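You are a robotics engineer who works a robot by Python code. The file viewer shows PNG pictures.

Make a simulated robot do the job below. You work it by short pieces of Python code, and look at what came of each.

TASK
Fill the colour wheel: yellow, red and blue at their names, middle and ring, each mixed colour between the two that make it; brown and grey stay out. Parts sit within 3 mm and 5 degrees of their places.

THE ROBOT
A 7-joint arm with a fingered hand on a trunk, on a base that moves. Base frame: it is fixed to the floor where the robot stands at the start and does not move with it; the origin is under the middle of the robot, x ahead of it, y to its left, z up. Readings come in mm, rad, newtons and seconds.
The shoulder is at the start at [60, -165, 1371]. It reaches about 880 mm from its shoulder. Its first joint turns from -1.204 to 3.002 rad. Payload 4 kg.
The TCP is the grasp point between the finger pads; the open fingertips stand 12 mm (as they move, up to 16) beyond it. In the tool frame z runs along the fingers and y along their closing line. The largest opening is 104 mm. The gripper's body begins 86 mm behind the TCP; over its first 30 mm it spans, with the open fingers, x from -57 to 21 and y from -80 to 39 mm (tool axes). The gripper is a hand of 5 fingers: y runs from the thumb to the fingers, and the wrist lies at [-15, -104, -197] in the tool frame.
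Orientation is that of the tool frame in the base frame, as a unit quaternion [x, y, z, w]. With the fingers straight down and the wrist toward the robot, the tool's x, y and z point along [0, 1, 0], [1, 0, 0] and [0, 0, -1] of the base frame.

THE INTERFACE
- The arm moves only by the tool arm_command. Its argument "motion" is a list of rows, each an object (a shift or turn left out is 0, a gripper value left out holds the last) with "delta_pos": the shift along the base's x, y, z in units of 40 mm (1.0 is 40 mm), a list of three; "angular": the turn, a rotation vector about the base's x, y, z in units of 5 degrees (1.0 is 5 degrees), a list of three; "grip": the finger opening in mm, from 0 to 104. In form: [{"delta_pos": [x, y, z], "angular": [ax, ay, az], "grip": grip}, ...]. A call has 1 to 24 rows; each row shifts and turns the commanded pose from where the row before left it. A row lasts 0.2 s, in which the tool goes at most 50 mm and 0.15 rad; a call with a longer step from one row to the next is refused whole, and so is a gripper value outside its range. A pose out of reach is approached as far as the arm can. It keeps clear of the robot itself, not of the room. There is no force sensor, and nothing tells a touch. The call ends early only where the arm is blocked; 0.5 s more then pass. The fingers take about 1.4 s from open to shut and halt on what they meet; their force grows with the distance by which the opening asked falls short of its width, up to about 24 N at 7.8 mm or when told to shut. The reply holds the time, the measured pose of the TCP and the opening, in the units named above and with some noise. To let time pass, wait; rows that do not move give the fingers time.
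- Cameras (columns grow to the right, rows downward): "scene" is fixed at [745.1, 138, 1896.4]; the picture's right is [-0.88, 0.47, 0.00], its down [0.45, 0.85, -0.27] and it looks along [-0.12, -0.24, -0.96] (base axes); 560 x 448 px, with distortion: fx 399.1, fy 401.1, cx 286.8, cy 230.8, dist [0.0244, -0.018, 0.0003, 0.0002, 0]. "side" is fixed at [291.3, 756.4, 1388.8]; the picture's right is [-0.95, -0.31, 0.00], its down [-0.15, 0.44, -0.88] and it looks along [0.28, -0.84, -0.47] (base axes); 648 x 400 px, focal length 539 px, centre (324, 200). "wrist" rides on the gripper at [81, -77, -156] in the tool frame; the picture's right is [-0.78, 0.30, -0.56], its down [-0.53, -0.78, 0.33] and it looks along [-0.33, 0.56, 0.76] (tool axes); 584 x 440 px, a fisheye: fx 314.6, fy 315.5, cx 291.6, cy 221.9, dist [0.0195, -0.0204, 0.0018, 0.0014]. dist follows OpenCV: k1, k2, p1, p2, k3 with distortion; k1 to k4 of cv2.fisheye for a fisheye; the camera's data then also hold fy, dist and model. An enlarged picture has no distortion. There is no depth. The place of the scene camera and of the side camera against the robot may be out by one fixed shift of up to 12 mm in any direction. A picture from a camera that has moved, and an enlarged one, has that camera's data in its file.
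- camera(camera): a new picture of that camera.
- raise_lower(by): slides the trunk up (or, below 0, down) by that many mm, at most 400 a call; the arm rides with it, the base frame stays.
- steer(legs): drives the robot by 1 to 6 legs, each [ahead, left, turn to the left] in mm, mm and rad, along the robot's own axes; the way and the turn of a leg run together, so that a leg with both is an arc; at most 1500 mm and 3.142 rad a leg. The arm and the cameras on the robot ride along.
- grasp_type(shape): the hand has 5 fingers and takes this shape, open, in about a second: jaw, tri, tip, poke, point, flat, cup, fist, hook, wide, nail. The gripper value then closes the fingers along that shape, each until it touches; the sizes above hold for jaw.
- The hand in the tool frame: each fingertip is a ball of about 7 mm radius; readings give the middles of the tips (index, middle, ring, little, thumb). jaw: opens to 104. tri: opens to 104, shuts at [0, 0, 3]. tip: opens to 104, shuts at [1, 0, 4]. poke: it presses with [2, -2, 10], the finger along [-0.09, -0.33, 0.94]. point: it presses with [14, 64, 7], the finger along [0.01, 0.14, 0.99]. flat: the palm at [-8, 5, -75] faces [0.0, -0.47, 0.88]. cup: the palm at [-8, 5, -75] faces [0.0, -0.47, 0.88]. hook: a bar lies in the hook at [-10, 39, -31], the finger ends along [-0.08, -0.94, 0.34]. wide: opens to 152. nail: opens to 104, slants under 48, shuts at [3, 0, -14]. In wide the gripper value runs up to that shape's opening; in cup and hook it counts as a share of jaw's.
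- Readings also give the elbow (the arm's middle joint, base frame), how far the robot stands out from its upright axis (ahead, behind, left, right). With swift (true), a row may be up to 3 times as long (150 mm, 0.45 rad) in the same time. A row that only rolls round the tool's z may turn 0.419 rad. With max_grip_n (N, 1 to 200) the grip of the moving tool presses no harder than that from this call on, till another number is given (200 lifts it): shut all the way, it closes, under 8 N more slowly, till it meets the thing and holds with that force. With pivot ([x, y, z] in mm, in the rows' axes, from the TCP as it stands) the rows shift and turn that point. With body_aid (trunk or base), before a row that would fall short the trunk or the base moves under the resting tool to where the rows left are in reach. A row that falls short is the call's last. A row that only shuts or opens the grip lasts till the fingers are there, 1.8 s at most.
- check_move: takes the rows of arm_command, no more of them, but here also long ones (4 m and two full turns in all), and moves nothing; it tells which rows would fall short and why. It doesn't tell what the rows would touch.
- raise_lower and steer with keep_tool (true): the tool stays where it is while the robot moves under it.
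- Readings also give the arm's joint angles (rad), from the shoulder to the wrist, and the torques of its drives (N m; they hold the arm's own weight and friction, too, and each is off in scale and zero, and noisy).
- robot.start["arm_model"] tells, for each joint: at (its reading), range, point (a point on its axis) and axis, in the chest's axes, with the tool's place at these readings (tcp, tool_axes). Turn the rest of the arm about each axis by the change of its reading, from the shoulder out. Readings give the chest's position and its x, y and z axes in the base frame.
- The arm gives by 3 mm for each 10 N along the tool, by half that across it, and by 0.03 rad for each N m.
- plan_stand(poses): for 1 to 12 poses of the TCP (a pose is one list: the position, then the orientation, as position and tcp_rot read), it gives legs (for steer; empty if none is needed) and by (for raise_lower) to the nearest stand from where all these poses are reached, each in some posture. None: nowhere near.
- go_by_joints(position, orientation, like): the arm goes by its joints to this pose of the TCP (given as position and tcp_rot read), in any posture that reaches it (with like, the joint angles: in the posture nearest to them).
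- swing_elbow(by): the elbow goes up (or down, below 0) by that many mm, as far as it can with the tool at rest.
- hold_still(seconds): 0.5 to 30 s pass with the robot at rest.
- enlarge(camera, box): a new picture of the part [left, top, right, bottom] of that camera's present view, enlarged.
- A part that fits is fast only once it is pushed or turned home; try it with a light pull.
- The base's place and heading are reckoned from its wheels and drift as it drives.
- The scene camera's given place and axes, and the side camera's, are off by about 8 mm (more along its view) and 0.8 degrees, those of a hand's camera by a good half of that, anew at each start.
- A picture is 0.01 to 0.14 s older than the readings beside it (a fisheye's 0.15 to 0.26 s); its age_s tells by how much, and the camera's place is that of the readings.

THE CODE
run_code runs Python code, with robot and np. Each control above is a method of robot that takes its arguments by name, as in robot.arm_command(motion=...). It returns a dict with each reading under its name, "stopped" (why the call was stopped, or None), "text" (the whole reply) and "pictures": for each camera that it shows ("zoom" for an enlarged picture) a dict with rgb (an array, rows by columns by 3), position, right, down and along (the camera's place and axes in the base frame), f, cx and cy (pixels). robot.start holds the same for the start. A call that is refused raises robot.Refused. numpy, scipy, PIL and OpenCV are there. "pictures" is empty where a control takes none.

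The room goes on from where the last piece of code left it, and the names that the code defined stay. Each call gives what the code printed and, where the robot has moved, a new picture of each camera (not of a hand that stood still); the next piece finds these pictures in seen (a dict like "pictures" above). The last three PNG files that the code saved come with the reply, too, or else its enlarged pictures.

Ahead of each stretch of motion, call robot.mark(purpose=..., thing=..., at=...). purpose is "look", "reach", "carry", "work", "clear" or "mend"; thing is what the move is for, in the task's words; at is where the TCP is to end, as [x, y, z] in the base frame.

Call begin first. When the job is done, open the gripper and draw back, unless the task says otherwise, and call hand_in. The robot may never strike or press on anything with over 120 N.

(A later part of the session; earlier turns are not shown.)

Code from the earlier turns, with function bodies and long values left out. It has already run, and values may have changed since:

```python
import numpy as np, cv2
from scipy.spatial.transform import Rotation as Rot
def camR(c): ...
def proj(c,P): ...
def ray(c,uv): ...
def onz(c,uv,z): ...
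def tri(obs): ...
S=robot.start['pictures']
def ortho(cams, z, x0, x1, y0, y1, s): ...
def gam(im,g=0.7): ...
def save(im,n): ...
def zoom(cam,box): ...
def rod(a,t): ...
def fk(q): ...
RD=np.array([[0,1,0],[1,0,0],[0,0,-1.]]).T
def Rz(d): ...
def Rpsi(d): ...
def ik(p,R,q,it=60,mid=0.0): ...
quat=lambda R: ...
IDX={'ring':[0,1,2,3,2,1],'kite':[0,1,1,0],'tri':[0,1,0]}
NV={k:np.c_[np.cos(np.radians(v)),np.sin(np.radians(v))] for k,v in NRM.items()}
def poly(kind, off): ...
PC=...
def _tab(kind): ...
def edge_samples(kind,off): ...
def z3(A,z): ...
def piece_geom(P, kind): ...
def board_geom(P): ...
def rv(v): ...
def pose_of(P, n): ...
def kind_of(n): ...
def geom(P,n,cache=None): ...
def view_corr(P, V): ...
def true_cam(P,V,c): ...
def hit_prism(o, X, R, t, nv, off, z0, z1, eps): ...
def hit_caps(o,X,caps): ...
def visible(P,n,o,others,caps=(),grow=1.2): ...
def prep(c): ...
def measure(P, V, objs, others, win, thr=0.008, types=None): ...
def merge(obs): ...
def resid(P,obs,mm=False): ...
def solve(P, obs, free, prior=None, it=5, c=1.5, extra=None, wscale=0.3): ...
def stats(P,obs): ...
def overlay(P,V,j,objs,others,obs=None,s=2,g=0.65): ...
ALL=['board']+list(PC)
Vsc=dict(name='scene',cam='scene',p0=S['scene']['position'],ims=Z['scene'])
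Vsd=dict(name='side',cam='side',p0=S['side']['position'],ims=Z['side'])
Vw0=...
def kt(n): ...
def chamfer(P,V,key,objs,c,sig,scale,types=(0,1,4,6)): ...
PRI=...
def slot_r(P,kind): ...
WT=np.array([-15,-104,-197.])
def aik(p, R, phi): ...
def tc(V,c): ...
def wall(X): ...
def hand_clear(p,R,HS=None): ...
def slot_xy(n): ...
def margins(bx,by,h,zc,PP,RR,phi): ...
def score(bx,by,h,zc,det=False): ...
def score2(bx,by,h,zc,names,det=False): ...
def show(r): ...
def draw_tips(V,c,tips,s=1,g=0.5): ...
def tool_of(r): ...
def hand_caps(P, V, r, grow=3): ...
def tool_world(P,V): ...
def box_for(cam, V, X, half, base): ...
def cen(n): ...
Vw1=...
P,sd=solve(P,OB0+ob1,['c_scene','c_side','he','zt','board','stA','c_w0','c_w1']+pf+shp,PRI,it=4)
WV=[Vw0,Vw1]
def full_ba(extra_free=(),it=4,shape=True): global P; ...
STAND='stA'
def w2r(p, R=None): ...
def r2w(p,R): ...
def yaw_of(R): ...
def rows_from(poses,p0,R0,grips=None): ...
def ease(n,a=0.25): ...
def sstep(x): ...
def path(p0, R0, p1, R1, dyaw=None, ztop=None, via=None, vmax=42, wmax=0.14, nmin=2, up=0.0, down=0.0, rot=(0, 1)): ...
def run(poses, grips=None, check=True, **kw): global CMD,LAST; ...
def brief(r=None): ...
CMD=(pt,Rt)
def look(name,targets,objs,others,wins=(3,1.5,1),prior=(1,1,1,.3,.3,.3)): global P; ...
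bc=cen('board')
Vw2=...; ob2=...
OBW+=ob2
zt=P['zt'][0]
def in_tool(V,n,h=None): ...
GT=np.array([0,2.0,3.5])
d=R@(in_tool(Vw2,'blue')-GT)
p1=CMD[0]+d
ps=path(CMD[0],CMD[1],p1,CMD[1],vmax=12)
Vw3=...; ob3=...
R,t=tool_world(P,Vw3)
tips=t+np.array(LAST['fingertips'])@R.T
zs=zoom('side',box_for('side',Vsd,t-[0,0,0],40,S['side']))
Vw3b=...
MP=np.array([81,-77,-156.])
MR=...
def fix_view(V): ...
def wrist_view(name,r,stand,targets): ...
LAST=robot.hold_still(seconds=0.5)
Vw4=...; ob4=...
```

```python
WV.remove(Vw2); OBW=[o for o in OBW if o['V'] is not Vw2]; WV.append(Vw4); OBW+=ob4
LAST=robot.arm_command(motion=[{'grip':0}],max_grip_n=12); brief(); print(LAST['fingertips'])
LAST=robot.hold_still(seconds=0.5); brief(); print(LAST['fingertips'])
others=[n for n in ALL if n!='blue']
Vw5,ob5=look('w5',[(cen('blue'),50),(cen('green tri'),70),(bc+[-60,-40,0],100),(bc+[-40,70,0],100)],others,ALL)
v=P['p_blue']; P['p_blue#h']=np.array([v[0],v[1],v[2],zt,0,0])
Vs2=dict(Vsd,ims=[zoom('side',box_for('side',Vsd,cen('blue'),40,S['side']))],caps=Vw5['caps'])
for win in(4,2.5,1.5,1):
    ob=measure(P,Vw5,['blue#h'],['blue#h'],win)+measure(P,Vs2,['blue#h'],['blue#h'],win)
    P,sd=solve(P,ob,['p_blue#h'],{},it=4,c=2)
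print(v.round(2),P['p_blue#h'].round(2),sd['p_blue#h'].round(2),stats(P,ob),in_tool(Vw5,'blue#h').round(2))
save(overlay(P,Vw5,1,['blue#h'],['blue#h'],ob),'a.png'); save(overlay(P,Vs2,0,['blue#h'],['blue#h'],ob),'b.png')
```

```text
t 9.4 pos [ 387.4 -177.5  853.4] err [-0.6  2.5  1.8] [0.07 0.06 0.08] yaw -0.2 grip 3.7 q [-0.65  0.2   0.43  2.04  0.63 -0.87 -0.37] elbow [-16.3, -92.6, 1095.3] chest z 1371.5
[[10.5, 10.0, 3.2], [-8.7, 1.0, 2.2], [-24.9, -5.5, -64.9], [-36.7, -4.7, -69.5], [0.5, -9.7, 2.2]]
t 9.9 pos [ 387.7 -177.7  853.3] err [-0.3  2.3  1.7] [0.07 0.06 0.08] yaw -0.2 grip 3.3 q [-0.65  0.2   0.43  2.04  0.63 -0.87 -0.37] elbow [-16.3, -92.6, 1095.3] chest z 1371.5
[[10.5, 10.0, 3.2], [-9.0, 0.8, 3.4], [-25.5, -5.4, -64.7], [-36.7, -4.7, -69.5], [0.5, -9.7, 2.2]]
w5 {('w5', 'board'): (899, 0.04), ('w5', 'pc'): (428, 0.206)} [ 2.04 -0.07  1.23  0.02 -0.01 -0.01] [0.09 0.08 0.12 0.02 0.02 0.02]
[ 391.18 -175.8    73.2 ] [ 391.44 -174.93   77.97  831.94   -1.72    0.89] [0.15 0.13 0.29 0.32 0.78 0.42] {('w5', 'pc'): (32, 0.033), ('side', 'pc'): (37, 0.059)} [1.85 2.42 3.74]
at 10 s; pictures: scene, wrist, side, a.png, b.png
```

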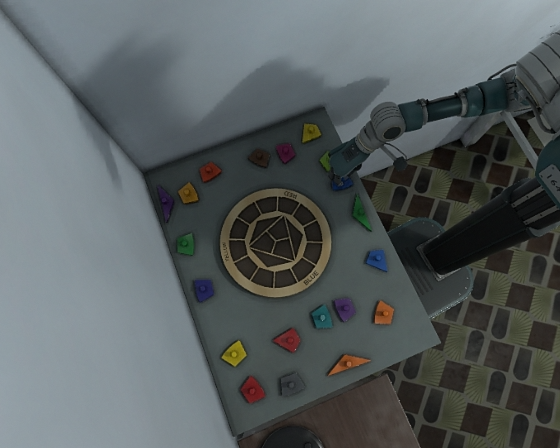

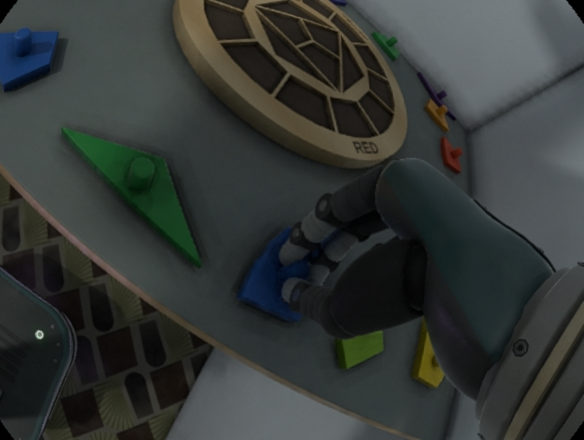

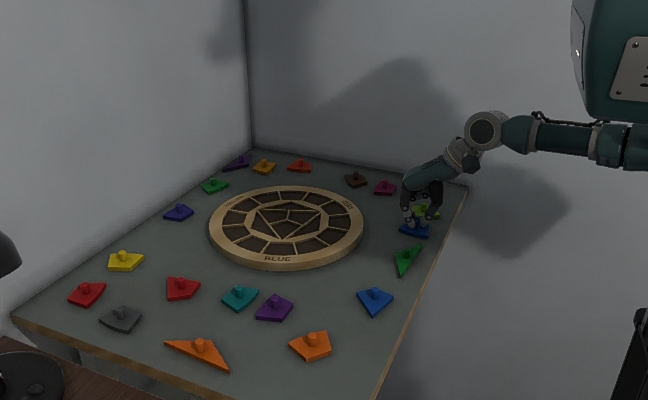

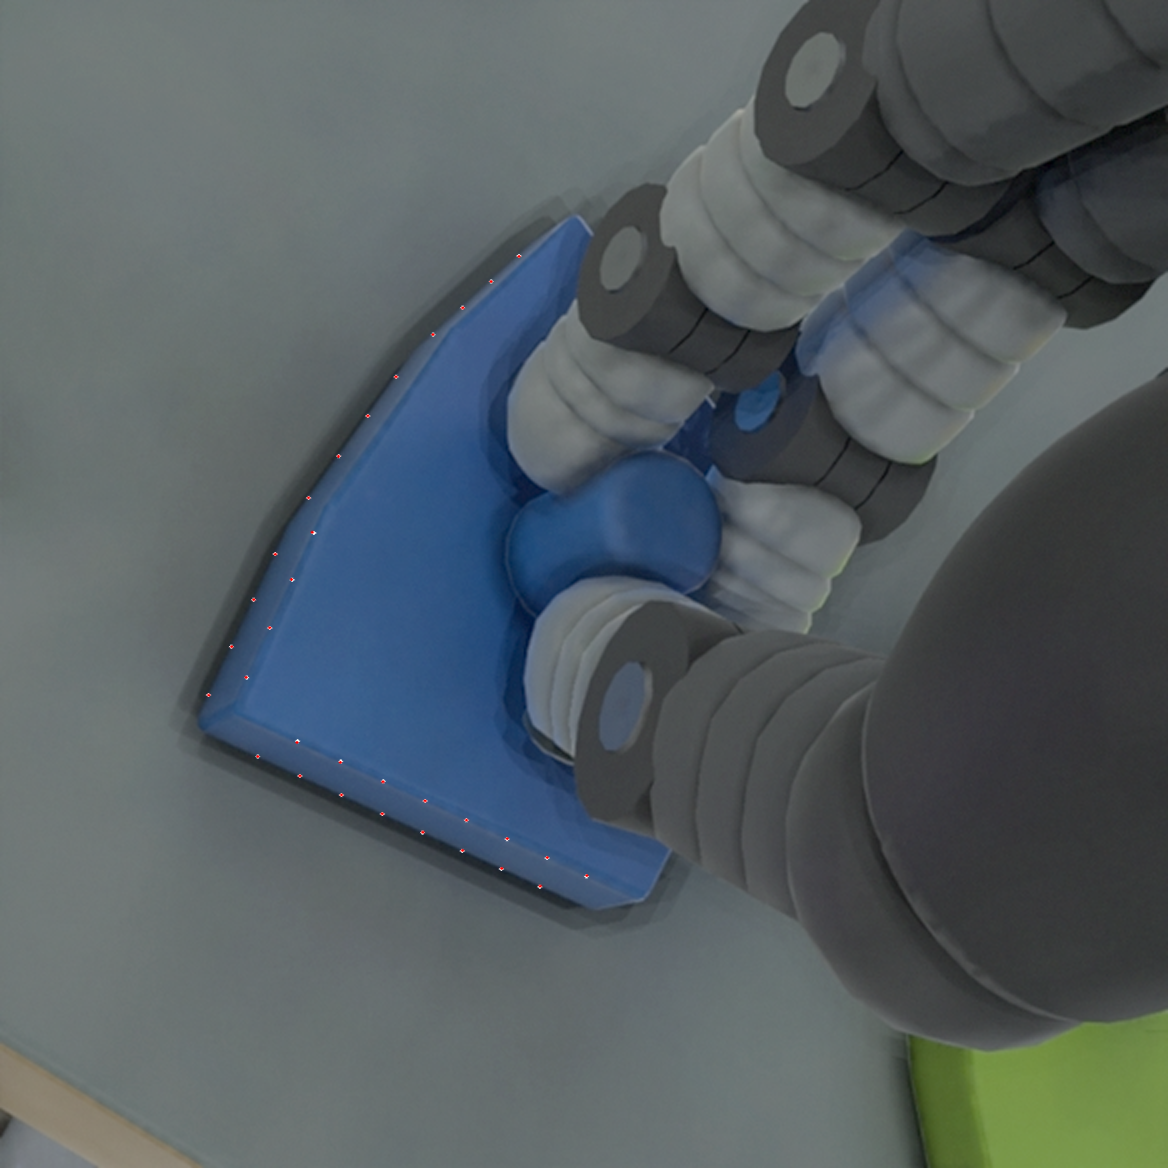

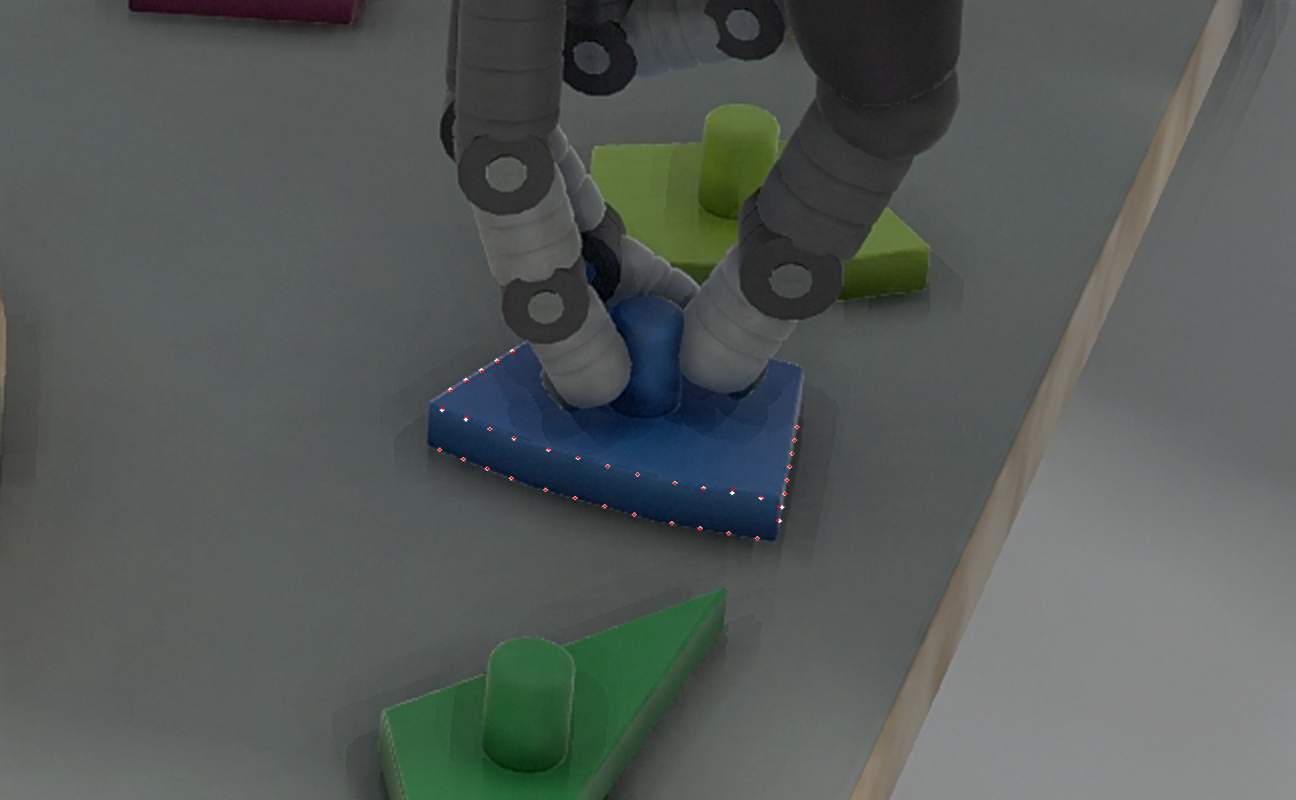

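```python
lib9=r'''
def target_pose(n,dz):
    # the piece over its pocket, its underside dz above the board's top
    k=PC[n][0]; a=P['board'][2]+PC[n][4]; r=slot_r(P,k)[0]
    return Rz(a),np.r_[P['board'][:2]+r*np.array([np.cos(np.radians(a)),np.sin(np.radians(a))]),P['zt'][0]+P['hb'][0]+dz]
def to6(R,t):
    z=R[:,2]; ax=np.cross([0,0,1],z); s=np.linalg.norm(ax); v=ax*(np.arcsin(s)/s if s>1e-9 else 1); Y=rv(-v)@R
    return np.array([t[0],t[1],np.degrees(np.arctan2(Y[1,0],Y[0,0])),t[2],np.degrees(v[0]),np.degrees(v[1])])
def rel_of(V,n):
    R,t=tool_world(P,V); Rp,tp=pose_of(P,n); return R.T@Rp,R.T@(tp-t)
def cmd_for(V,rel,Rg,tg,keep_off=1.0):
    # command that brings the held piece to (Rg,tg), by the change from the pose seen in V
    R,t=tool_world(P,V); Rn=Rg@rel[0].T; tn=tg-Rn@rel[1]
    a,Ra=w2r(t,R); b,Rb=w2r(tn,Rn); c=V['cmd']
    off=(c[0]-a)*keep_off; dR=rv(Rot.from_matrix(c[1]@Ra.T).as_rotvec()*keep_off)
    return b+off,dR@Rb
def settle():
    global LAST
    LAST=robot.hold_still(seconds=0.5)
CNT=[10]
def static(n): return [m for m in ALL if m!=n]
def gaps(n,key):
    # smallest gap between the piece's underside outline and the pocket walls, and pose error
    k=PC[n][0]; Rp,tp=pose_of(P,key); Rg,tg=target_pose(n,0); X=z3(poly(k,P['sh_'+k]),0)@Rp.T+tp
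    loc=(X-np.r_[P['board'][:2],0])@Rg; g=(P['pk_'+k][IDX[k]]-loc[:,:2]@NV[k].T).min()
    v=to6(Rp,tp); return dict(dxy=(tp-tg)[:2].round(2),dyaw=round((v[2]-P['board'][2]-PC[n][4]+180)%360-180,2),h=round(tp[2]-tg[2],2),hmin=round(X[:,2].min()-tg[2],2),hmax=round(X[:,2].max()-tg[2],2),tilt=v[4:].round(2),gap=round(g,2))
def see_held(n,rel,on_board=True,wins=(3,2,1.2,0.8),pics=True,pr=(3,3,6,2,3,3)):
    global P
    CNT[0]+=1; name='w%d'%CNT[0]; key=n+'#h'
    Rt,pt=tool_of(LAST); t,R=r2w(pt,Rt); tp=t+R@rel[1]; P['p_'+key]=to6(R@rel[0],tp); k=PC[n][0]
    bc=cen('board'); tg=[(tp+[0,0,4],75 if k=='tri' else 52)]
    cam=t+R@MP
    if on_board: tg+=[(tp+R@np.array([45,45,0]),70),(tp+R@np.array([55,-35,0]),70),(bc+(tp-bc)*0.3,110)]
    else: tg+=[(tp+R@np.array([70,60,0]),90),(tp+R@np.array([70,-40,0]),80),(bc,140)]
    V=wrist_view(name,LAST,STAND,tg); PRI['c_'+name]=(np.zeros(6),(2,2,2,.4,.4,.4)); st=static(n); oth=st+[key]
    near=[m for m in st if m=='board' or np.linalg.norm(cen(m)-tp)<(200 if on_board else 400)]
    for win in (4,2,1):
        V['caps']=hand_caps(P,V,LAST,2); obs_=measure(P,V,near,oth,win)
        P,sd=solve(P,obs_,['c_'+name],PRI,it=4,c=2)
        R,t=tool_world(P,V); P['p_'+key]=to6(R@rel[0],t+R@rel[1])
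    V['caps']=hand_caps(P,V,LAST,1.5); tp=pose_of(P,key)[1]
    Vs=[V]
    for B,cam in((Vsd,'side'),(Vsc,'scene')):
        b=box_for(cam,B,tp,70 if k=='tri' else 50,S[cam])
        if b is not None: Vs.append(dict(B,ims=[zoom(cam,b)],caps=hand_caps(P,V,LAST,3)+arm_caps(V)))
    p0=P['p_'+key].copy(); prior={'p_'+key:(p0,pr)}
    for win in wins:
        ob=sum([measure(P,W,[key],oth,win,types=(0,1)) for W in Vs],[])
        P,sd2=solve(P,ob,['p_'+key],prior,it=4,c=2)
    rel2=rel_of(V,key); V['obs']=obs_; V['hob']=ob; V['Vs']=Vs
    print(name,stats(P,obs_),'c',P['c_'+name].round(2)); print('  held',stats(P,ob),'sd',sd2['p_'+key].round(2),'slip',(rel2[1]-rel[1]).round(2),np.degrees(Rot.from_matrix(rel2[0]@rel[0].T).as_rotvec()).round(2))
    if on_board: print('  ',gaps(n,key))
    if pics:
        ims=[overlay(P,V,1,[key]+near,oth,ob+obs_,1.5)]
        r2=[overlay(P,W,0,[key,'board'],oth,ob,1) for W in Vs[1:]]
        col=np.vstack([np.pad(i,((0,0),(0,648-i.shape[1]),(0,0))) for i in r2]); H=max(col.shape[0],ims[0].shape[0])
        save(np.hstack([np.pad(i,((0,H-i.shape[0]),(0,0),(0,0))) for i in(ims[0],col)]),'a.png')
    return V,rel2
def arm_caps(V):
    R,t=tool_world(P,V); W=t+R@WT; E=r2w(np.array(V['r']['elbow']),np.eye(3))[0]
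    return [(W+(E-W)*s,52) for s in np.linspace(0,1,9)]+[(t+R@np.array([86,-85,-167.]),28),(t+R@np.array([50,-80,-160.]),18)]
'''
open('lib9.py','w').write(lib9); exec(lib9)
n='blue'; rel=rel_of(Vw5,'blue#h'); print(rel[1].round(2),to6(RD@rel[0],rel[1]).round(2))
Rg,tg=target_pose(n,6); p1,R1=cmd_for(Vw5,rel,Rg,tg)
ps=path(CMD[0],CMD[1],p1,R1,ztop=zt+75,up=0.1,down=0.1); print(len(ps)); print(np.array([p for p,R in ps]).round(1))
robot.mark(purpose='carry',thing='blue ring piece',at=(p1-[0,0,10.5]).round(1).tolist())
run(ps); settle(); brief(); print(LAST['fingertips'])
V,rel=see_held(n,rel)
```

```text
[ 1.27  2.16 21.47] [ 1.27  2.16 77.93 21.47 -1.9   0.84]
10
[[ 388.  -180.   865.3]
 [ 393.9 -175.6  895.4]
 [ 424.9 -152.1  906.3]
 [ 458.  -127.   906.3]
 [ 491.  -102.   906.3]
 [ 524.   -77.   906.3]
 [ 557.   -51.9  906.3]
 [ 590.   -27.   905. ]
 [ 609.4  -12.2  888.8]
 [ 609.4  -12.2  875.2]]
t 13.6 pos [610.5 -10.5 877.4] err [1.1 1.7 2.2] [-0.07 -0.13 -0.13] yaw 26.5 grip 3.7 q [ 0.05  0.25 -0.07  1.7   0.52 -1.12 -0.4 ] elbow [205.4, -99.9, 1040.9] chest z 1370.7
[[8.8, 10.6, 3.9], [-9.6, 0.6, 3.5], [-25.2, -3.9, -66.0], [-36.7, -4.7, -69.5], [0.5, -8.1, 1.8]]
w11 {('w11', 'board'): (353, 0.049), ('w11', 'pc'): (206, 0.105)} c [-1.92 -1.54  1.48 -0.03  0.16  0.06]
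  held {('w11', 'pc'): (29, 0.031), ('side', 'pc'): (29, 0.061), ('scene', 'pc'): (13, 0.047)} sd [0.19 0.12 0.34 0.29 0.72 0.39] slip [-0.46 -0.45  0.17] [ 2.65 -1.5   5.26]
   {'dxy': array([ 0.01, -3.23]), 'dyaw': np.float64(-5.42), 'h': np.float64(5.58), 'hmin': np.float64(3.63), 'hmax': np.float64(7.3), 'tilt': array([-2.65,  1.92]), 'gap': np.float64(-4.24)}
at 14 s; pictures: scene, wrist, side, a.png
```

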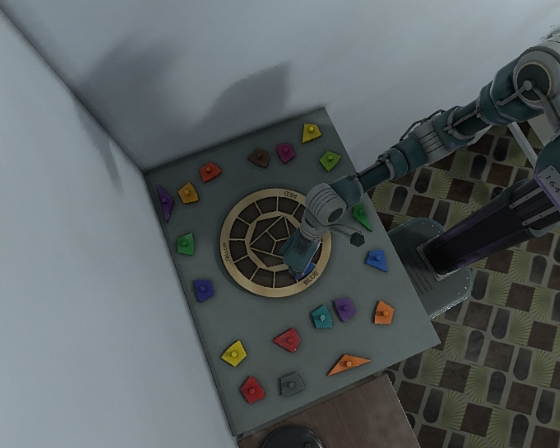

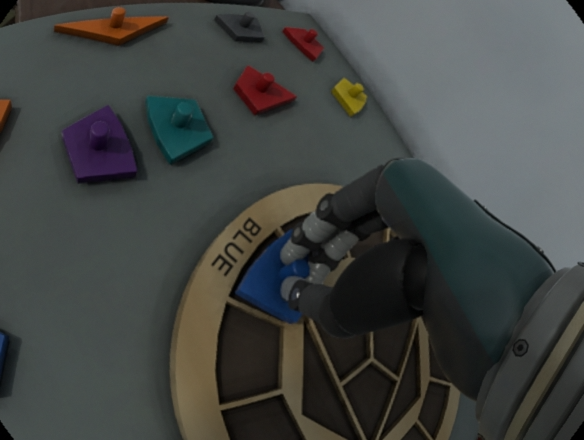

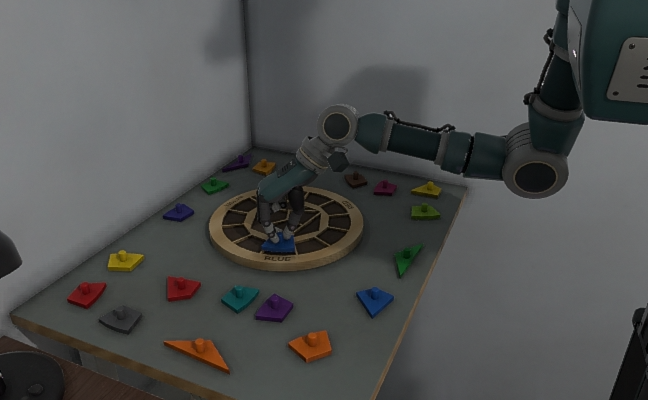

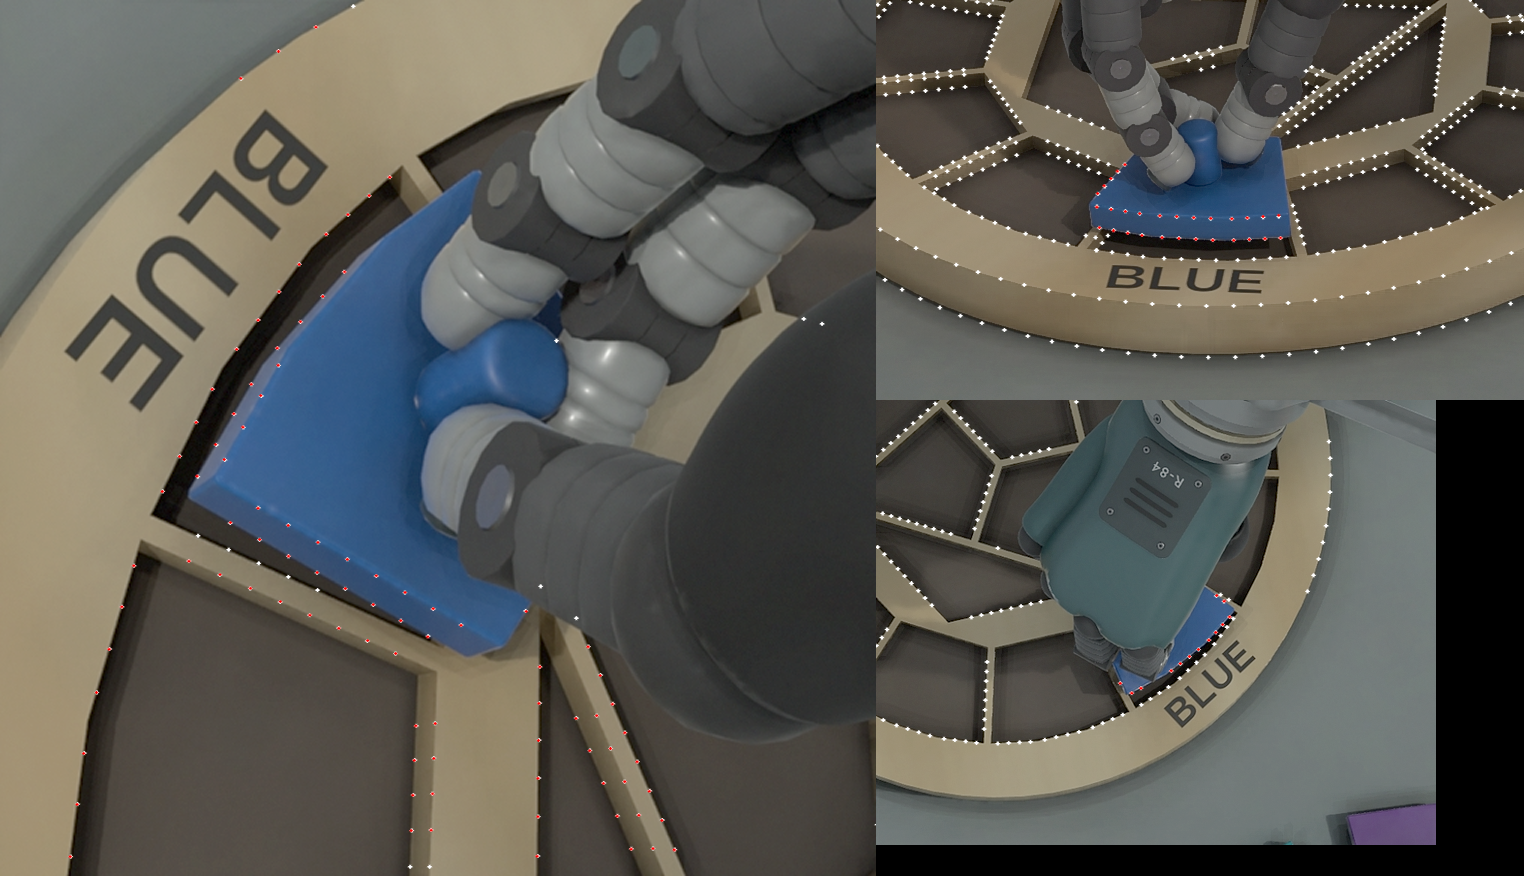

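```python
V11=V
settle(); brief(); print(LAST['fingertips'])
V,rel=see_held(n,rel,pics=False)
print(V['pt'].round(2),tool_world(P,V)[1].round(2),V11['pt'].round(2),tool_world(P,V11)[1].round(2))
save(np.zeros((8,8,3),np.uint8),'a.png')
```

```text
t 14.1 pos [610.6 -10.5 877.4] err [1.2 1.7 2.2] [ 0.03 -0.19 -0.13] yaw 26.5 grip 3.9 q [ 0.05  0.25 -0.07  1.7   0.52 -1.12 -0.4 ] elbow [205.4, -99.9, 1040.9] chest z 1370.7
[[8.8, 10.6, 3.9], [-9.6, 0.6, 3.5], [-25.2, -3.9, -66.0], [-36.7, -4.7, -69.5], [1.4, -9.6, 2.2]]
w12 {('w12', 'board'): (359, 0.047), ('w12', 'pc'): (205, 0.115)} c [-1.86 -1.58  1.45 -0.03  0.16  0.06]
  held {('w12', 'pc'): (29, 0.016), ('side', 'pc'): (37, 0.052), ('scene', 'pc'): (12, 0.088)} sd [0.14 0.13 0.34 0.24 0.62 0.38] slip [-0.31 -0.19  0.13] [ 0.24  0.48 -0.95]
   {'dxy': array([ 0.07, -3.64]), 'dyaw': np.float64(-4.44), 'h': np.float64(5.54), 'hmin': np.float64(3.52), 'hmax': np.float64(7.22), 'tilt': array([-2.38,  2.27]), 'gap': np.float64(-4.35)}
[611.4  -10.77 875.57] [610.27 -10.17 876.72] [611.37 -10.76 875.45] [610.19 -10.12 876.63]
at 14 s; pictures: scene, wrist, side, a.png
```

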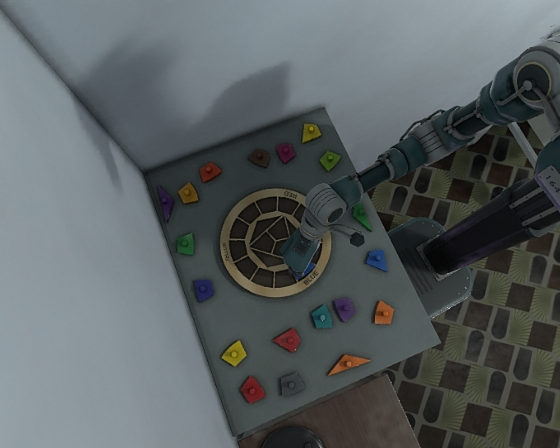

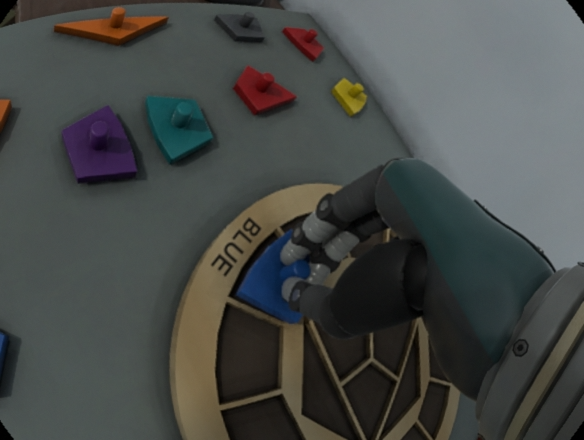

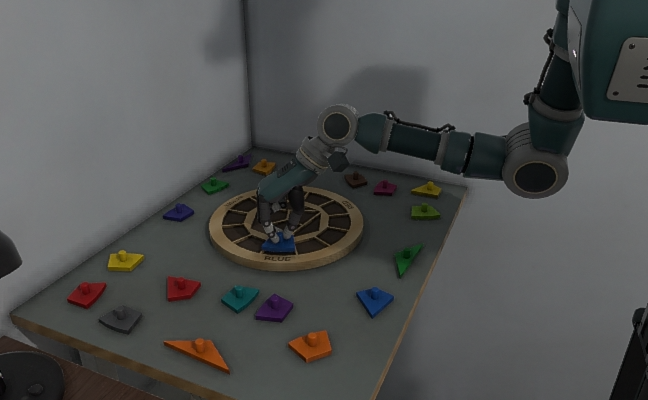

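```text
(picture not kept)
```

```python
a=V11['ims'][1]; b=V['ims'][1]; print(a['f'],a['cx'],a['cy'],b['f'],b['cx'],b['cy'])
s=a['f']/b['f']; M=np.array([[s,0,a['cx']-s*b['cx']],[0,s,a['cy']-s*b['cy']]]); b2=cv2.warpAffine(b['rgb'],M,(584,584))
ga=gam(a['rgb']).astype(float); gb=gam(b2).astype(float)
save(cv2.resize(np.clip(128+3*(ga-gb),0,255).astype(np.uint8),None,fx=2,fy=2),'a.png')
```

```text
1041.5 316.7 88.2 1039.9 316.7 85.0
at 14 s; pictures: a.png
```

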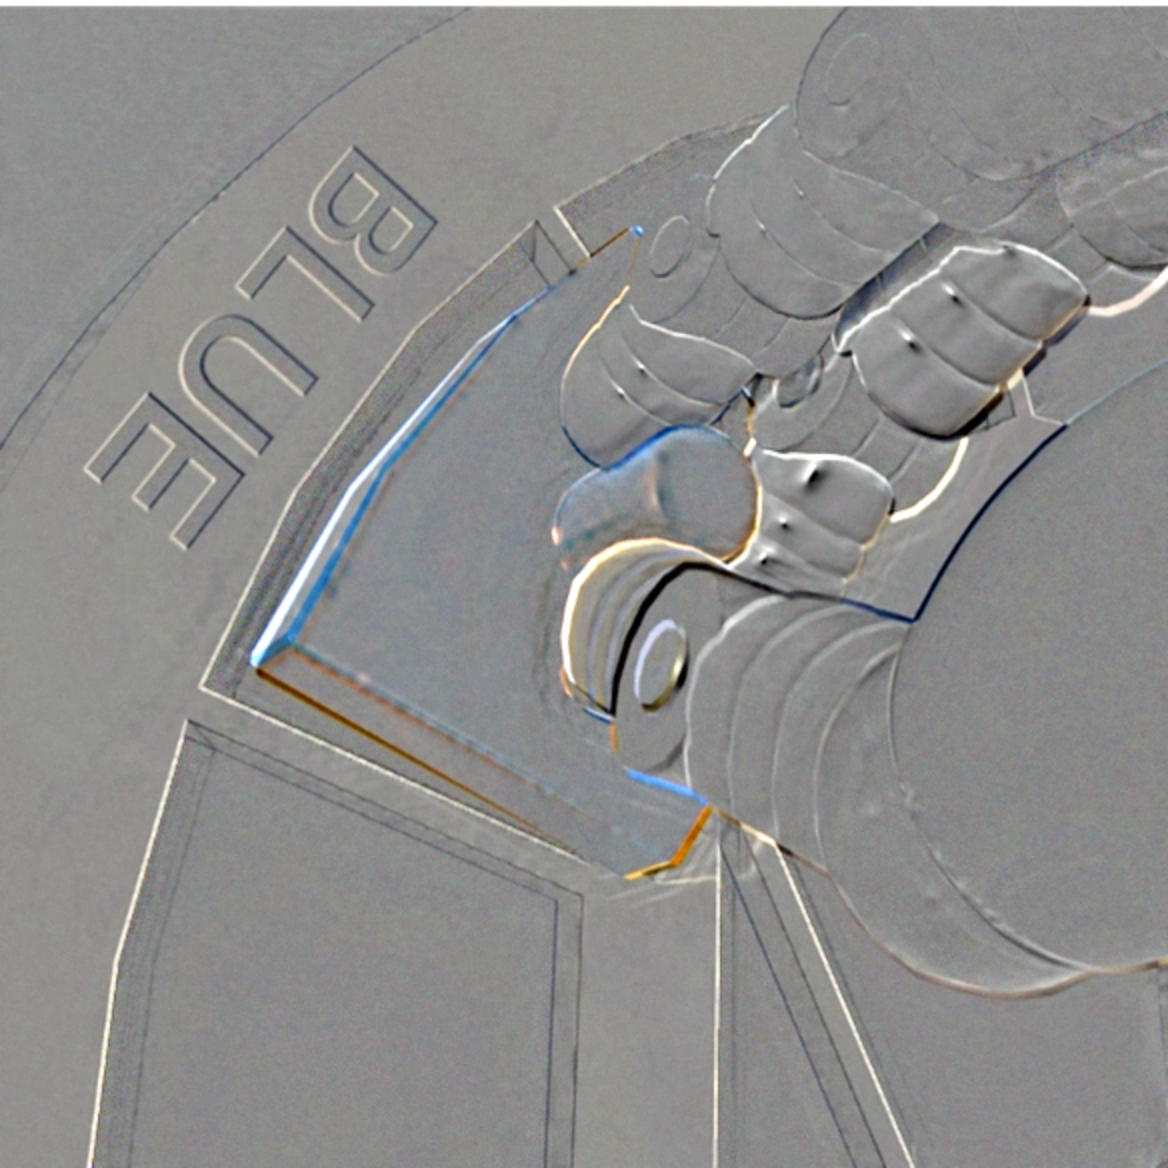

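```python
for i in range(3):
    settle(); print(LAST['time'],LAST['gripper_width'],LAST['fingertips'])
    V,rel=see_held(n,rel,pics=False)
save(np.zeros((8,8,3),np.uint8),'a.png')
```

```text
14.6 3.9 [[8.8, 10.6, 3.9], [-9.6, 0.6, 3.5], [-25.2, -3.9, -66.0], [-36.7, -4.7, -69.5], [1.4, -9.6, 2.2]]
w13 {('w13', 'board'): (358, 0.04), ('w13', 'pc'): (205, 0.105)} c [-1.85 -1.57  1.43 -0.04  0.15  0.05]
  held {('w13', 'pc'): (29, 0.015), ('side', 'pc'): (37, 0.062), ('scene', 'pc'): (12, 0.08)} sd [0.14 0.13 0.34 0.24 0.62 0.38] slip [ 0.01 -0.02 -0.07] [ 0.04 -0.07 -0.02]
   {'dxy': array([ 0.06, -3.63]), 'dyaw': np.float64(-4.43), 'h': np.float64(5.59), 'hmin': np.float64(3.54), 'hmax': np.float64(7.3), 'tilt': array([-2.47,  2.26]), 'gap': np.float64(-4.33)}
15.2 3.9 [[8.8, 10.6, 3.9], [-9.6, 0.6, 3.5], [-25.2, -3.9, -66.0], [-36.7, -4.7, -69.5], [1.4, -9.6, 2.2]]
w14 {('w14', 'board'): (358, 0.04), ('w14', 'pc'): (207, 0.108)} c [-1.88 -1.55  1.43 -0.04  0.15  0.05]
  held {('w14', 'pc'): (29, 0.017), ('side', 'pc'): (37, 0.058), ('scene', 'pc'): (12, 0.088)} sd [0.14 0.13 0.34 0.24 0.63 0.38] slip [ 0.    0.   -0.01] [ 0.02 -0.01 -0.  ]
   {'dxy': array([ 0.03, -3.59]), 'dyaw': np.float64(-4.43), 'h': np.float64(5.59), 'hmin': np.float64(3.52), 'hmax': np.float64(7.32), 'tilt': array([-2.48,  2.28]), 'gap': np.float64(-4.29)}
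15.7 3.9 [[8.8, 10.6, 3.9], [-9.6, 0.6, 3.5], [-25.2, -3.9, -66.0], [-36.7, -4.7, -69.5], [1.4, -9.6, 2.2]]
w15 {('w15', 'board'): (359, 0.04), ('w15', 'pc'): (207, 0.111)} c [-1.86 -1.63  1.43 -0.04  0.15  0.05]
  held {('w15', 'pc'): (29, 0.019), ('side', 'pc'): (37, 0.062), ('scene', 'pc'): (12, 0.092)} sd [0.14 0.13 0.34 0.24 0.62 0.38] slip [-0.02 -0.01  0.02] [-0.    0.02 -0.01]
   {'dxy': array([ 0.04, -3.59]), 'dyaw': np.float64(-4.42), 'h': np.float64(5.57), 'hmin': np.float64(3.52), 'hmax': np.float64(7.3), 'tilt': array([-2.47,  2.29]), 'gap': np.float64(-4.29)}
at 16 s; pictures: scene, wrist, side, a.png
```

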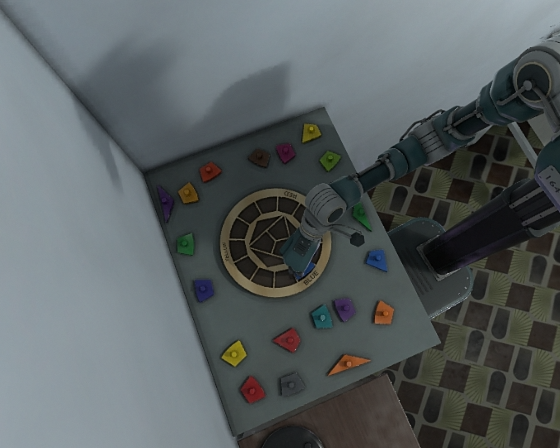

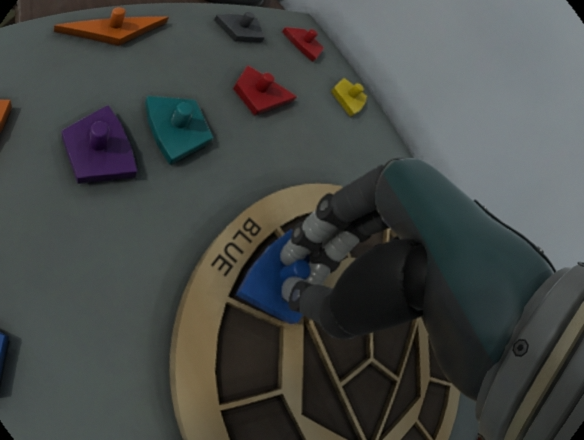

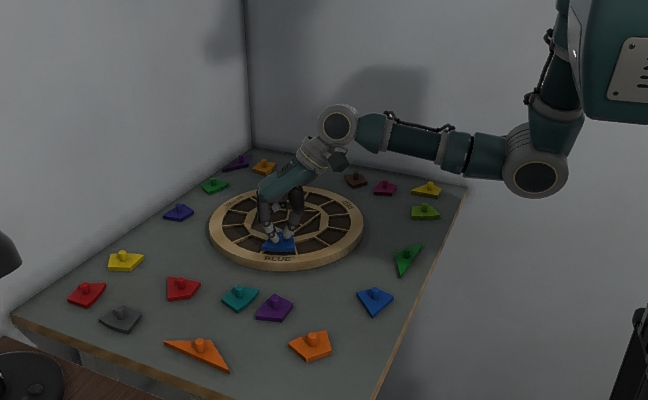

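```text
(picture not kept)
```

```python
def goto_piece(n,V,rel,dz,vmax=6,wmax=0.06,nmin=2):
    Rg,tg=target_pose(n,dz); p1,R1=cmd_for(V,rel,Rg,tg)
    run(path(CMD[0],CMD[1],p1,R1,vmax=vmax,wmax=wmax,nmin=nmin),check=False)
goto_piece(n,V,rel,2.0); settle(); brief(); print(LAST['fingertips'])
V,rel=see_held(n,rel)
```

```text
t 17.0 pos [608.8  -8.3 872. ] err [0.1 1.4 0.6] [-0.07  0.02 -0.21] yaw 30.8 grip 3.9 q [ 0.04  0.28 -0.07  1.67  0.66 -1.07 -0.51] elbow [199.8, -112.6, 1040.8] chest z 1370.7
[[8.4, 9.5, 3.9], [-9.6, 0.6, 3.5], [-25.2, -3.9, -66.0], [-36.7, -4.7, -69.5], [-0.4, -10.0, 2.0]]
w16 {('w16', 'board'): (327, 0.051), ('w16', 'pc'): (205, 0.099)} c [-0.36 -1.8   1.65 -0.08 -0.02  0.02]
  held {('w16', 'pc'): (29, 0.043), ('side', 'pc'): (39, 0.093), ('scene', 'pc'): (17, 0.105)} sd [0.12 0.11 0.3  0.2  0.52 0.37] slip [-0.01  0.06  0.04] [ 0.06 -0.09 -0.03]
   {'dxy': array([-0.84,  0.01]), 'dyaw': np.float64(0.0), 'h': np.float64(2.17), 'hmin': np.float64(2.11), 'hmax': np.float64(2.22), 'tilt': array([-0.06,  0.09]), 'gap': np.float64(-0.06)}
at 17 s; pictures: scene, wrist, side, a.png
```

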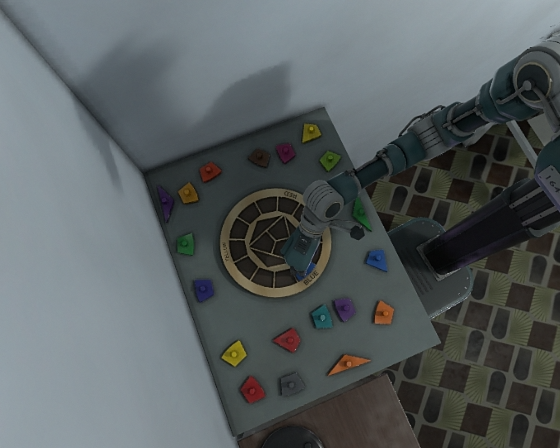

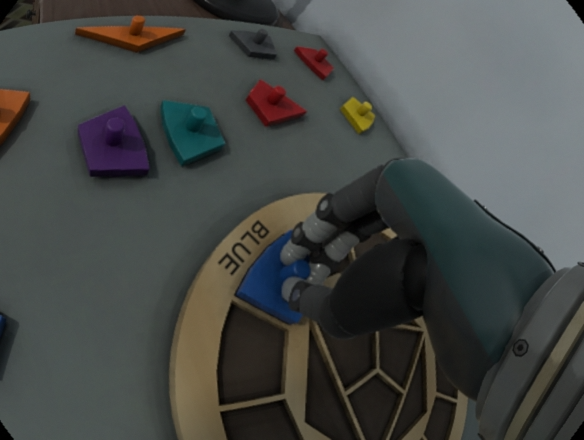

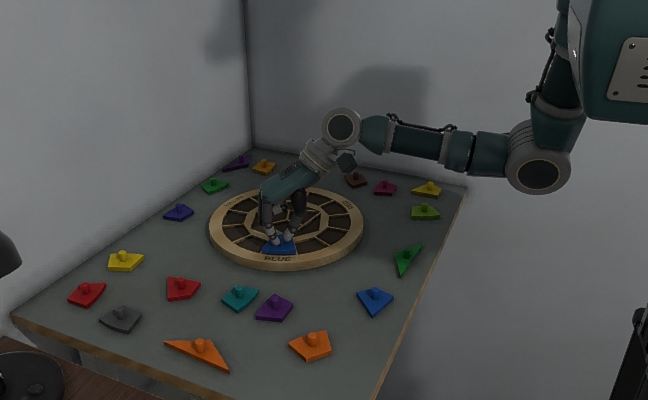

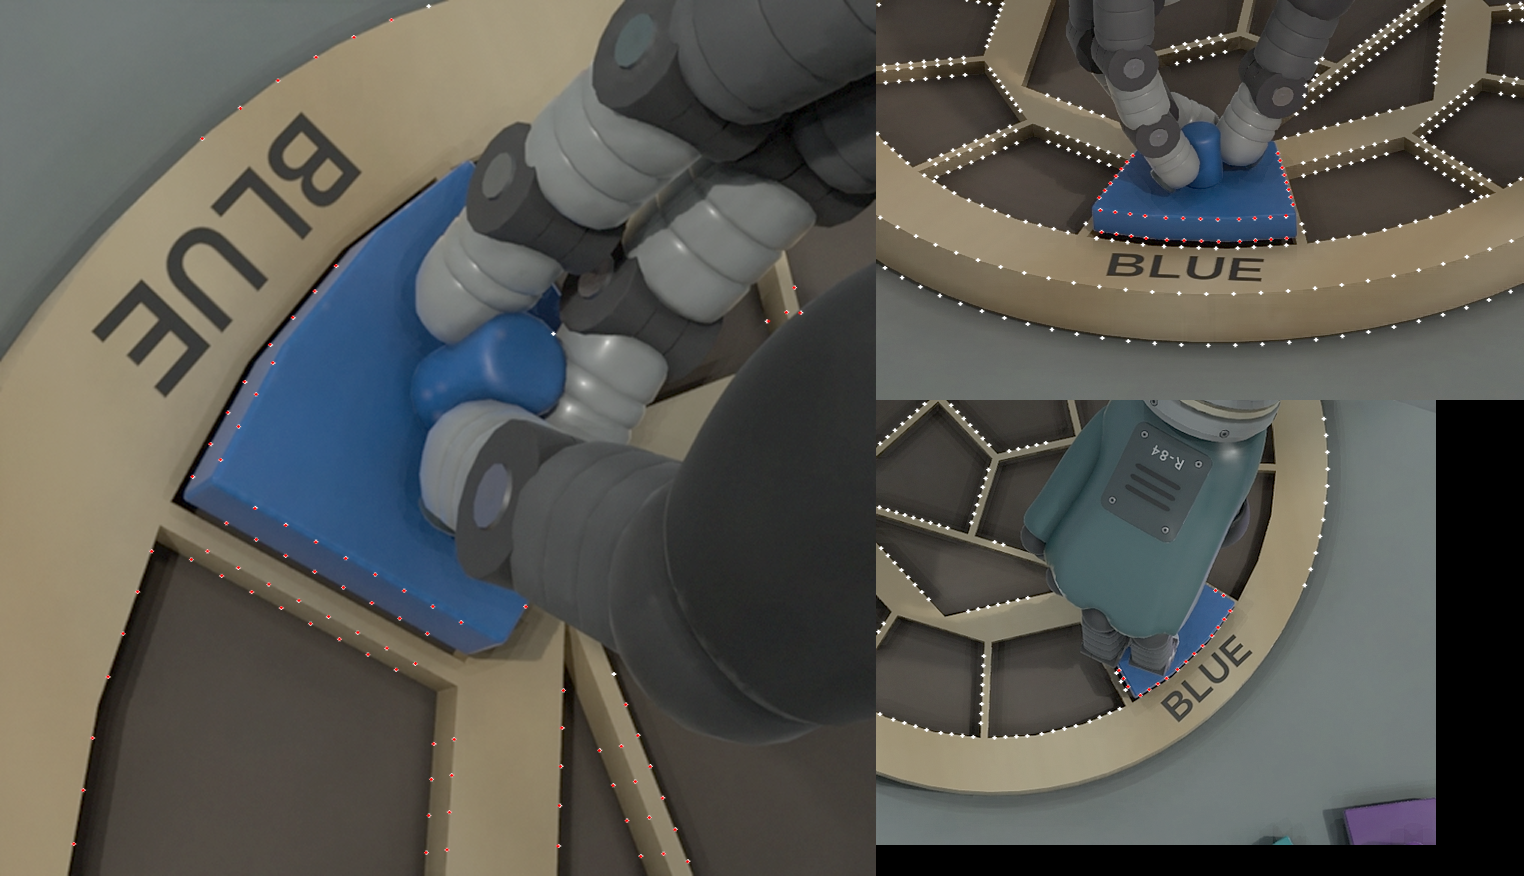

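```python
def insert(n,V,rel,depth=-4.6):
    ps=[cmd_for(V,rel,*target_pose(n,dz)) for dz in(1.2,-0.5,-2.5,depth)]
    run(ps,check=False)
insert(n,V,rel); settle(); brief(); print(LAST['fingertips'])
V,rel=see_held(n,rel)
```

```text
t 18.5 pos [609.6  -7.7 865.5] err [0.  2.1 0.9] [-0.13  0.11 -0.21] yaw 30.8 grip 4.0 q [ 0.04  0.28 -0.07  1.65  0.66 -1.05 -0.52] elbow [199.6, -109.8, 1043.5] chest z 1370.7
[[8.4, 9.5, 3.9], [-9.6, 0.6, 3.5], [-25.2, -3.9, -66.0], [-36.7, -4.7, -69.5], [-0.4, -10.0, 2.0]]
w17 {('w17', 'board'): (318, 0.045), ('w17', 'pc'): (203, 0.093)} c [-0.47 -0.79  1.51 -0.03 -0.08 -0.07]
  held {('w17', 'pc'): (8, 0.075), ('side', 'pc'): (17, 0.046)} sd [0.24 0.35 1.09 0.36 0.81 0.91] slip [-1.21 -0.51  1.26] [-3.33 -1.69 -0.73]
   {'dxy': array([-0.35, -0.4 ]), 'dyaw': np.float64(0.4), 'h': np.float64(-6.11), 'hmin': np.float64(-8.28), 'hmax': np.float64(-4.42), 'tilt': array([ 0.2 , -3.69]), 'gap': np.float64(0.05)}
at 19 s; pictures: scene, wrist, side, a.png
```

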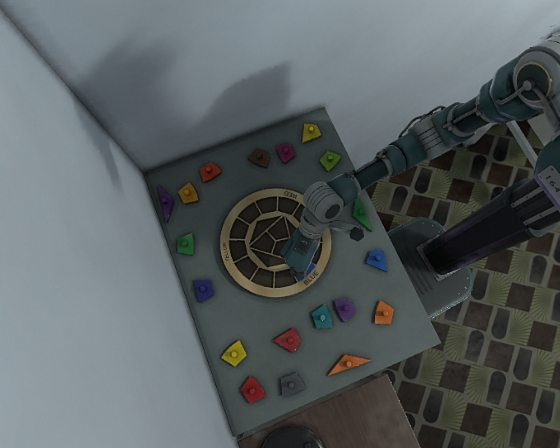

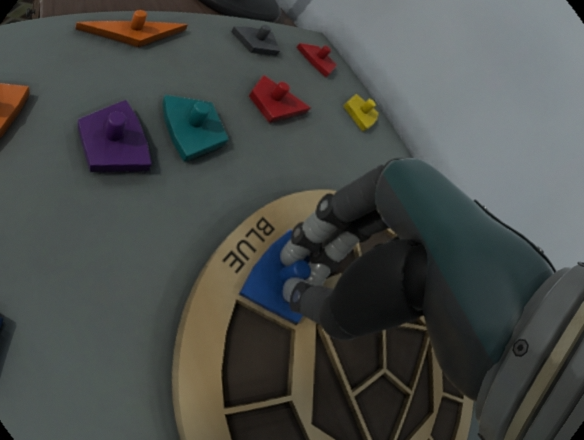

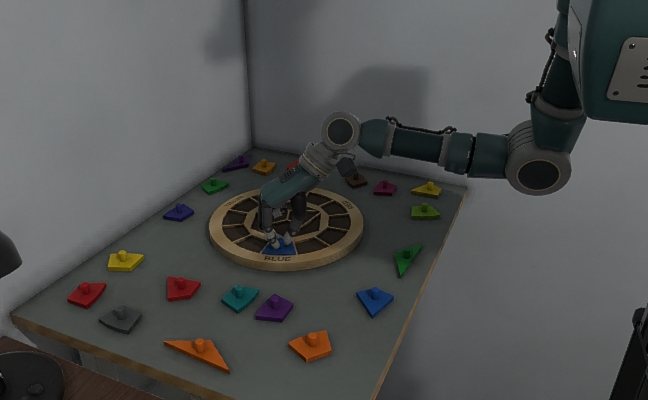

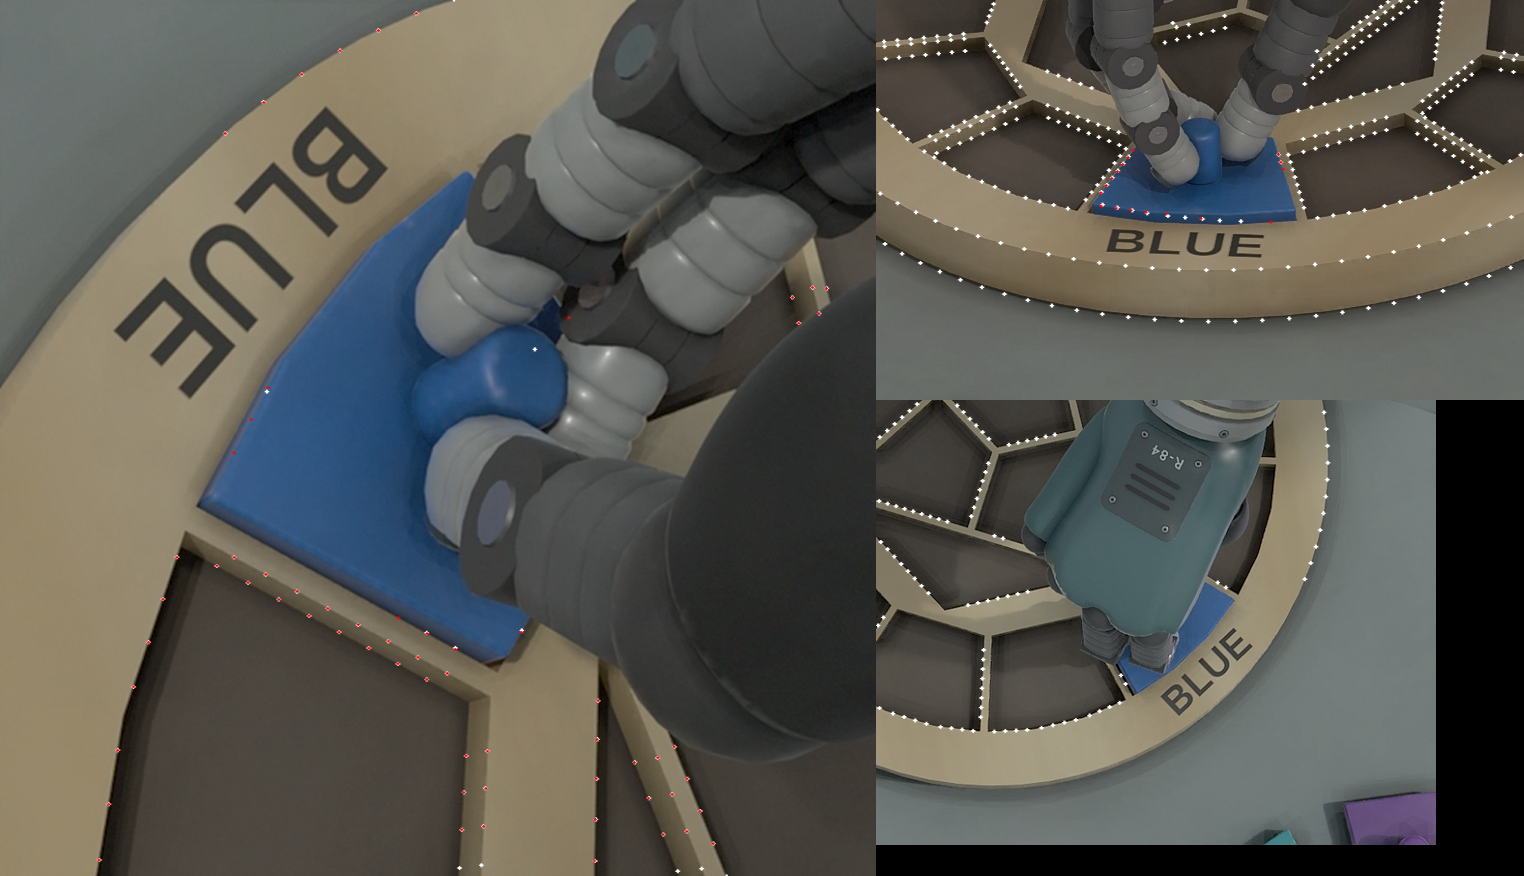

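```python
WV+= [V11]; OBW+=V11['obs']
robot.mark(purpose='clear',thing='blue ring piece',at=(CMD[0]+[0,0,30]).round(1).tolist())
LAST=robot.arm_command(motion=[{'grip':30},{'delta_pos':[0,0,0.3]},{'delta_pos':[0,0,0.55]}]); CMD=(CMD[0]+[0,0,34],CMD[1]); brief()
n='blue kite'; pg,Rg_=w2r(np.r_[P['p_'+n][:2],zt+21.5],Rpsi(20))
robot.mark(purpose='reach',thing='blue middle piece (kite)',at=pg.round(1).tolist())
run(path(CMD[0],CMD[1],pg+[0,0,50],Rg_)); brief()
LAST=robot.grasp_type(shape='tip'); settle(); brief(); print(LAST['fingertips'])
def fit_placed(n,wins=(1.5,1.0,0.7),pic='a.png'):
    global P
    Rg,tg=target_pose(n,-P['pd'][0]); P['p_'+n]=to6(Rg,tg); k=PC[n][0]
    Vt=dict(name='tmp',cam='wrist',stand=STAND,r=LAST); Vt['Rt'],Vt['pt']=tool_of(LAST); caps=hand_caps(P,Vt,LAST,4)+arm_caps(Vt)
    Vs=[dict(B,ims=[zoom(cam,box_for(cam,B,tg,70 if k=='tri' else 50,S[cam]))],caps=caps) for B,cam in((Vsd,'side'),(Vsc,'scene'))]
    pr={'p_'+n:(P['p_'+n].copy(),(1,1,2,1,2,2))}
    for win in wins:
        ob=sum([measure(P,W,[n],ALL,win,types=(0,2,3)) for W in Vs],[]); P,sd=solve(P,ob,['p_'+n],pr,it=4,c=2)
    print('placed',n,stats(P,ob),gaps(n,n),sd['p_'+n].round(2))
    if pic: save(np.hstack([np.pad(i,((0,445-i.shape[0]),(0,0),(0,0))) for i in [overlay(P,W,0,[n],ALL,ob,1) for W in Vs]]),pic)
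P_table={k:v.copy() for k,v in P.items()}
fit_placed('blue')
```

```text
t 20.6 pos [609.5  -8.1 897.5] err [-0.1  1.7 -1.1] [-0.03  0.05 -0.21] yaw 30.8 grip 30.3 q [ 0.05  0.3  -0.06  1.74  0.65 -1.13 -0.46] elbow [200.6, -114.1, 1044.9] chest z 1370.6
t 23.2 pos [418.4  65.3 904.2] err [-0.   2.1  1.3] [-0.12 -0.15  0.03] yaw 19.8 grip 30.3 q [-0.5   0.23 -0.26  2.27  0.06 -1.08  0.  ] elbow [25.9, -90.6, 1069.2] chest z 1372.8
t 24.9 pos [418.2  65.7 904.2] err [-0.2  2.5  1.3] [-0.12 -0.15  0.03] yaw 19.8 grip 98.4 q [-0.5   0.23 -0.26  2.27  0.06 -1.08  0.  ] elbow [25.9, -90.6, 1069.2] chest z 1372.8
[[-0.5, 59.0, 2.3], [-8.9, -3.6, -47.1], [-25.2, -7.1, -56.3], [-35.8, -8.7, -63.0], [0.0, -59.7, 1.5]]
placed blue {('side', 'pc'): (52, 0.095), ('scene', 'pc'): (23, 0.064)} {'dxy': array([-0.87,  0.49]), 'dyaw': np.float64(0.41), 'h': np.float64(-4.42), 'hmin': np.float64(-4.46), 'hmax': np.float64(-4.38), 'tilt': array([ 0.06, -0.04]), 'gap': np.float64(-0.11)} [0.13 0.19 0.55 0.18 0.38 0.39]
at 25 s; pictures: scene, wrist, side, a.png
```

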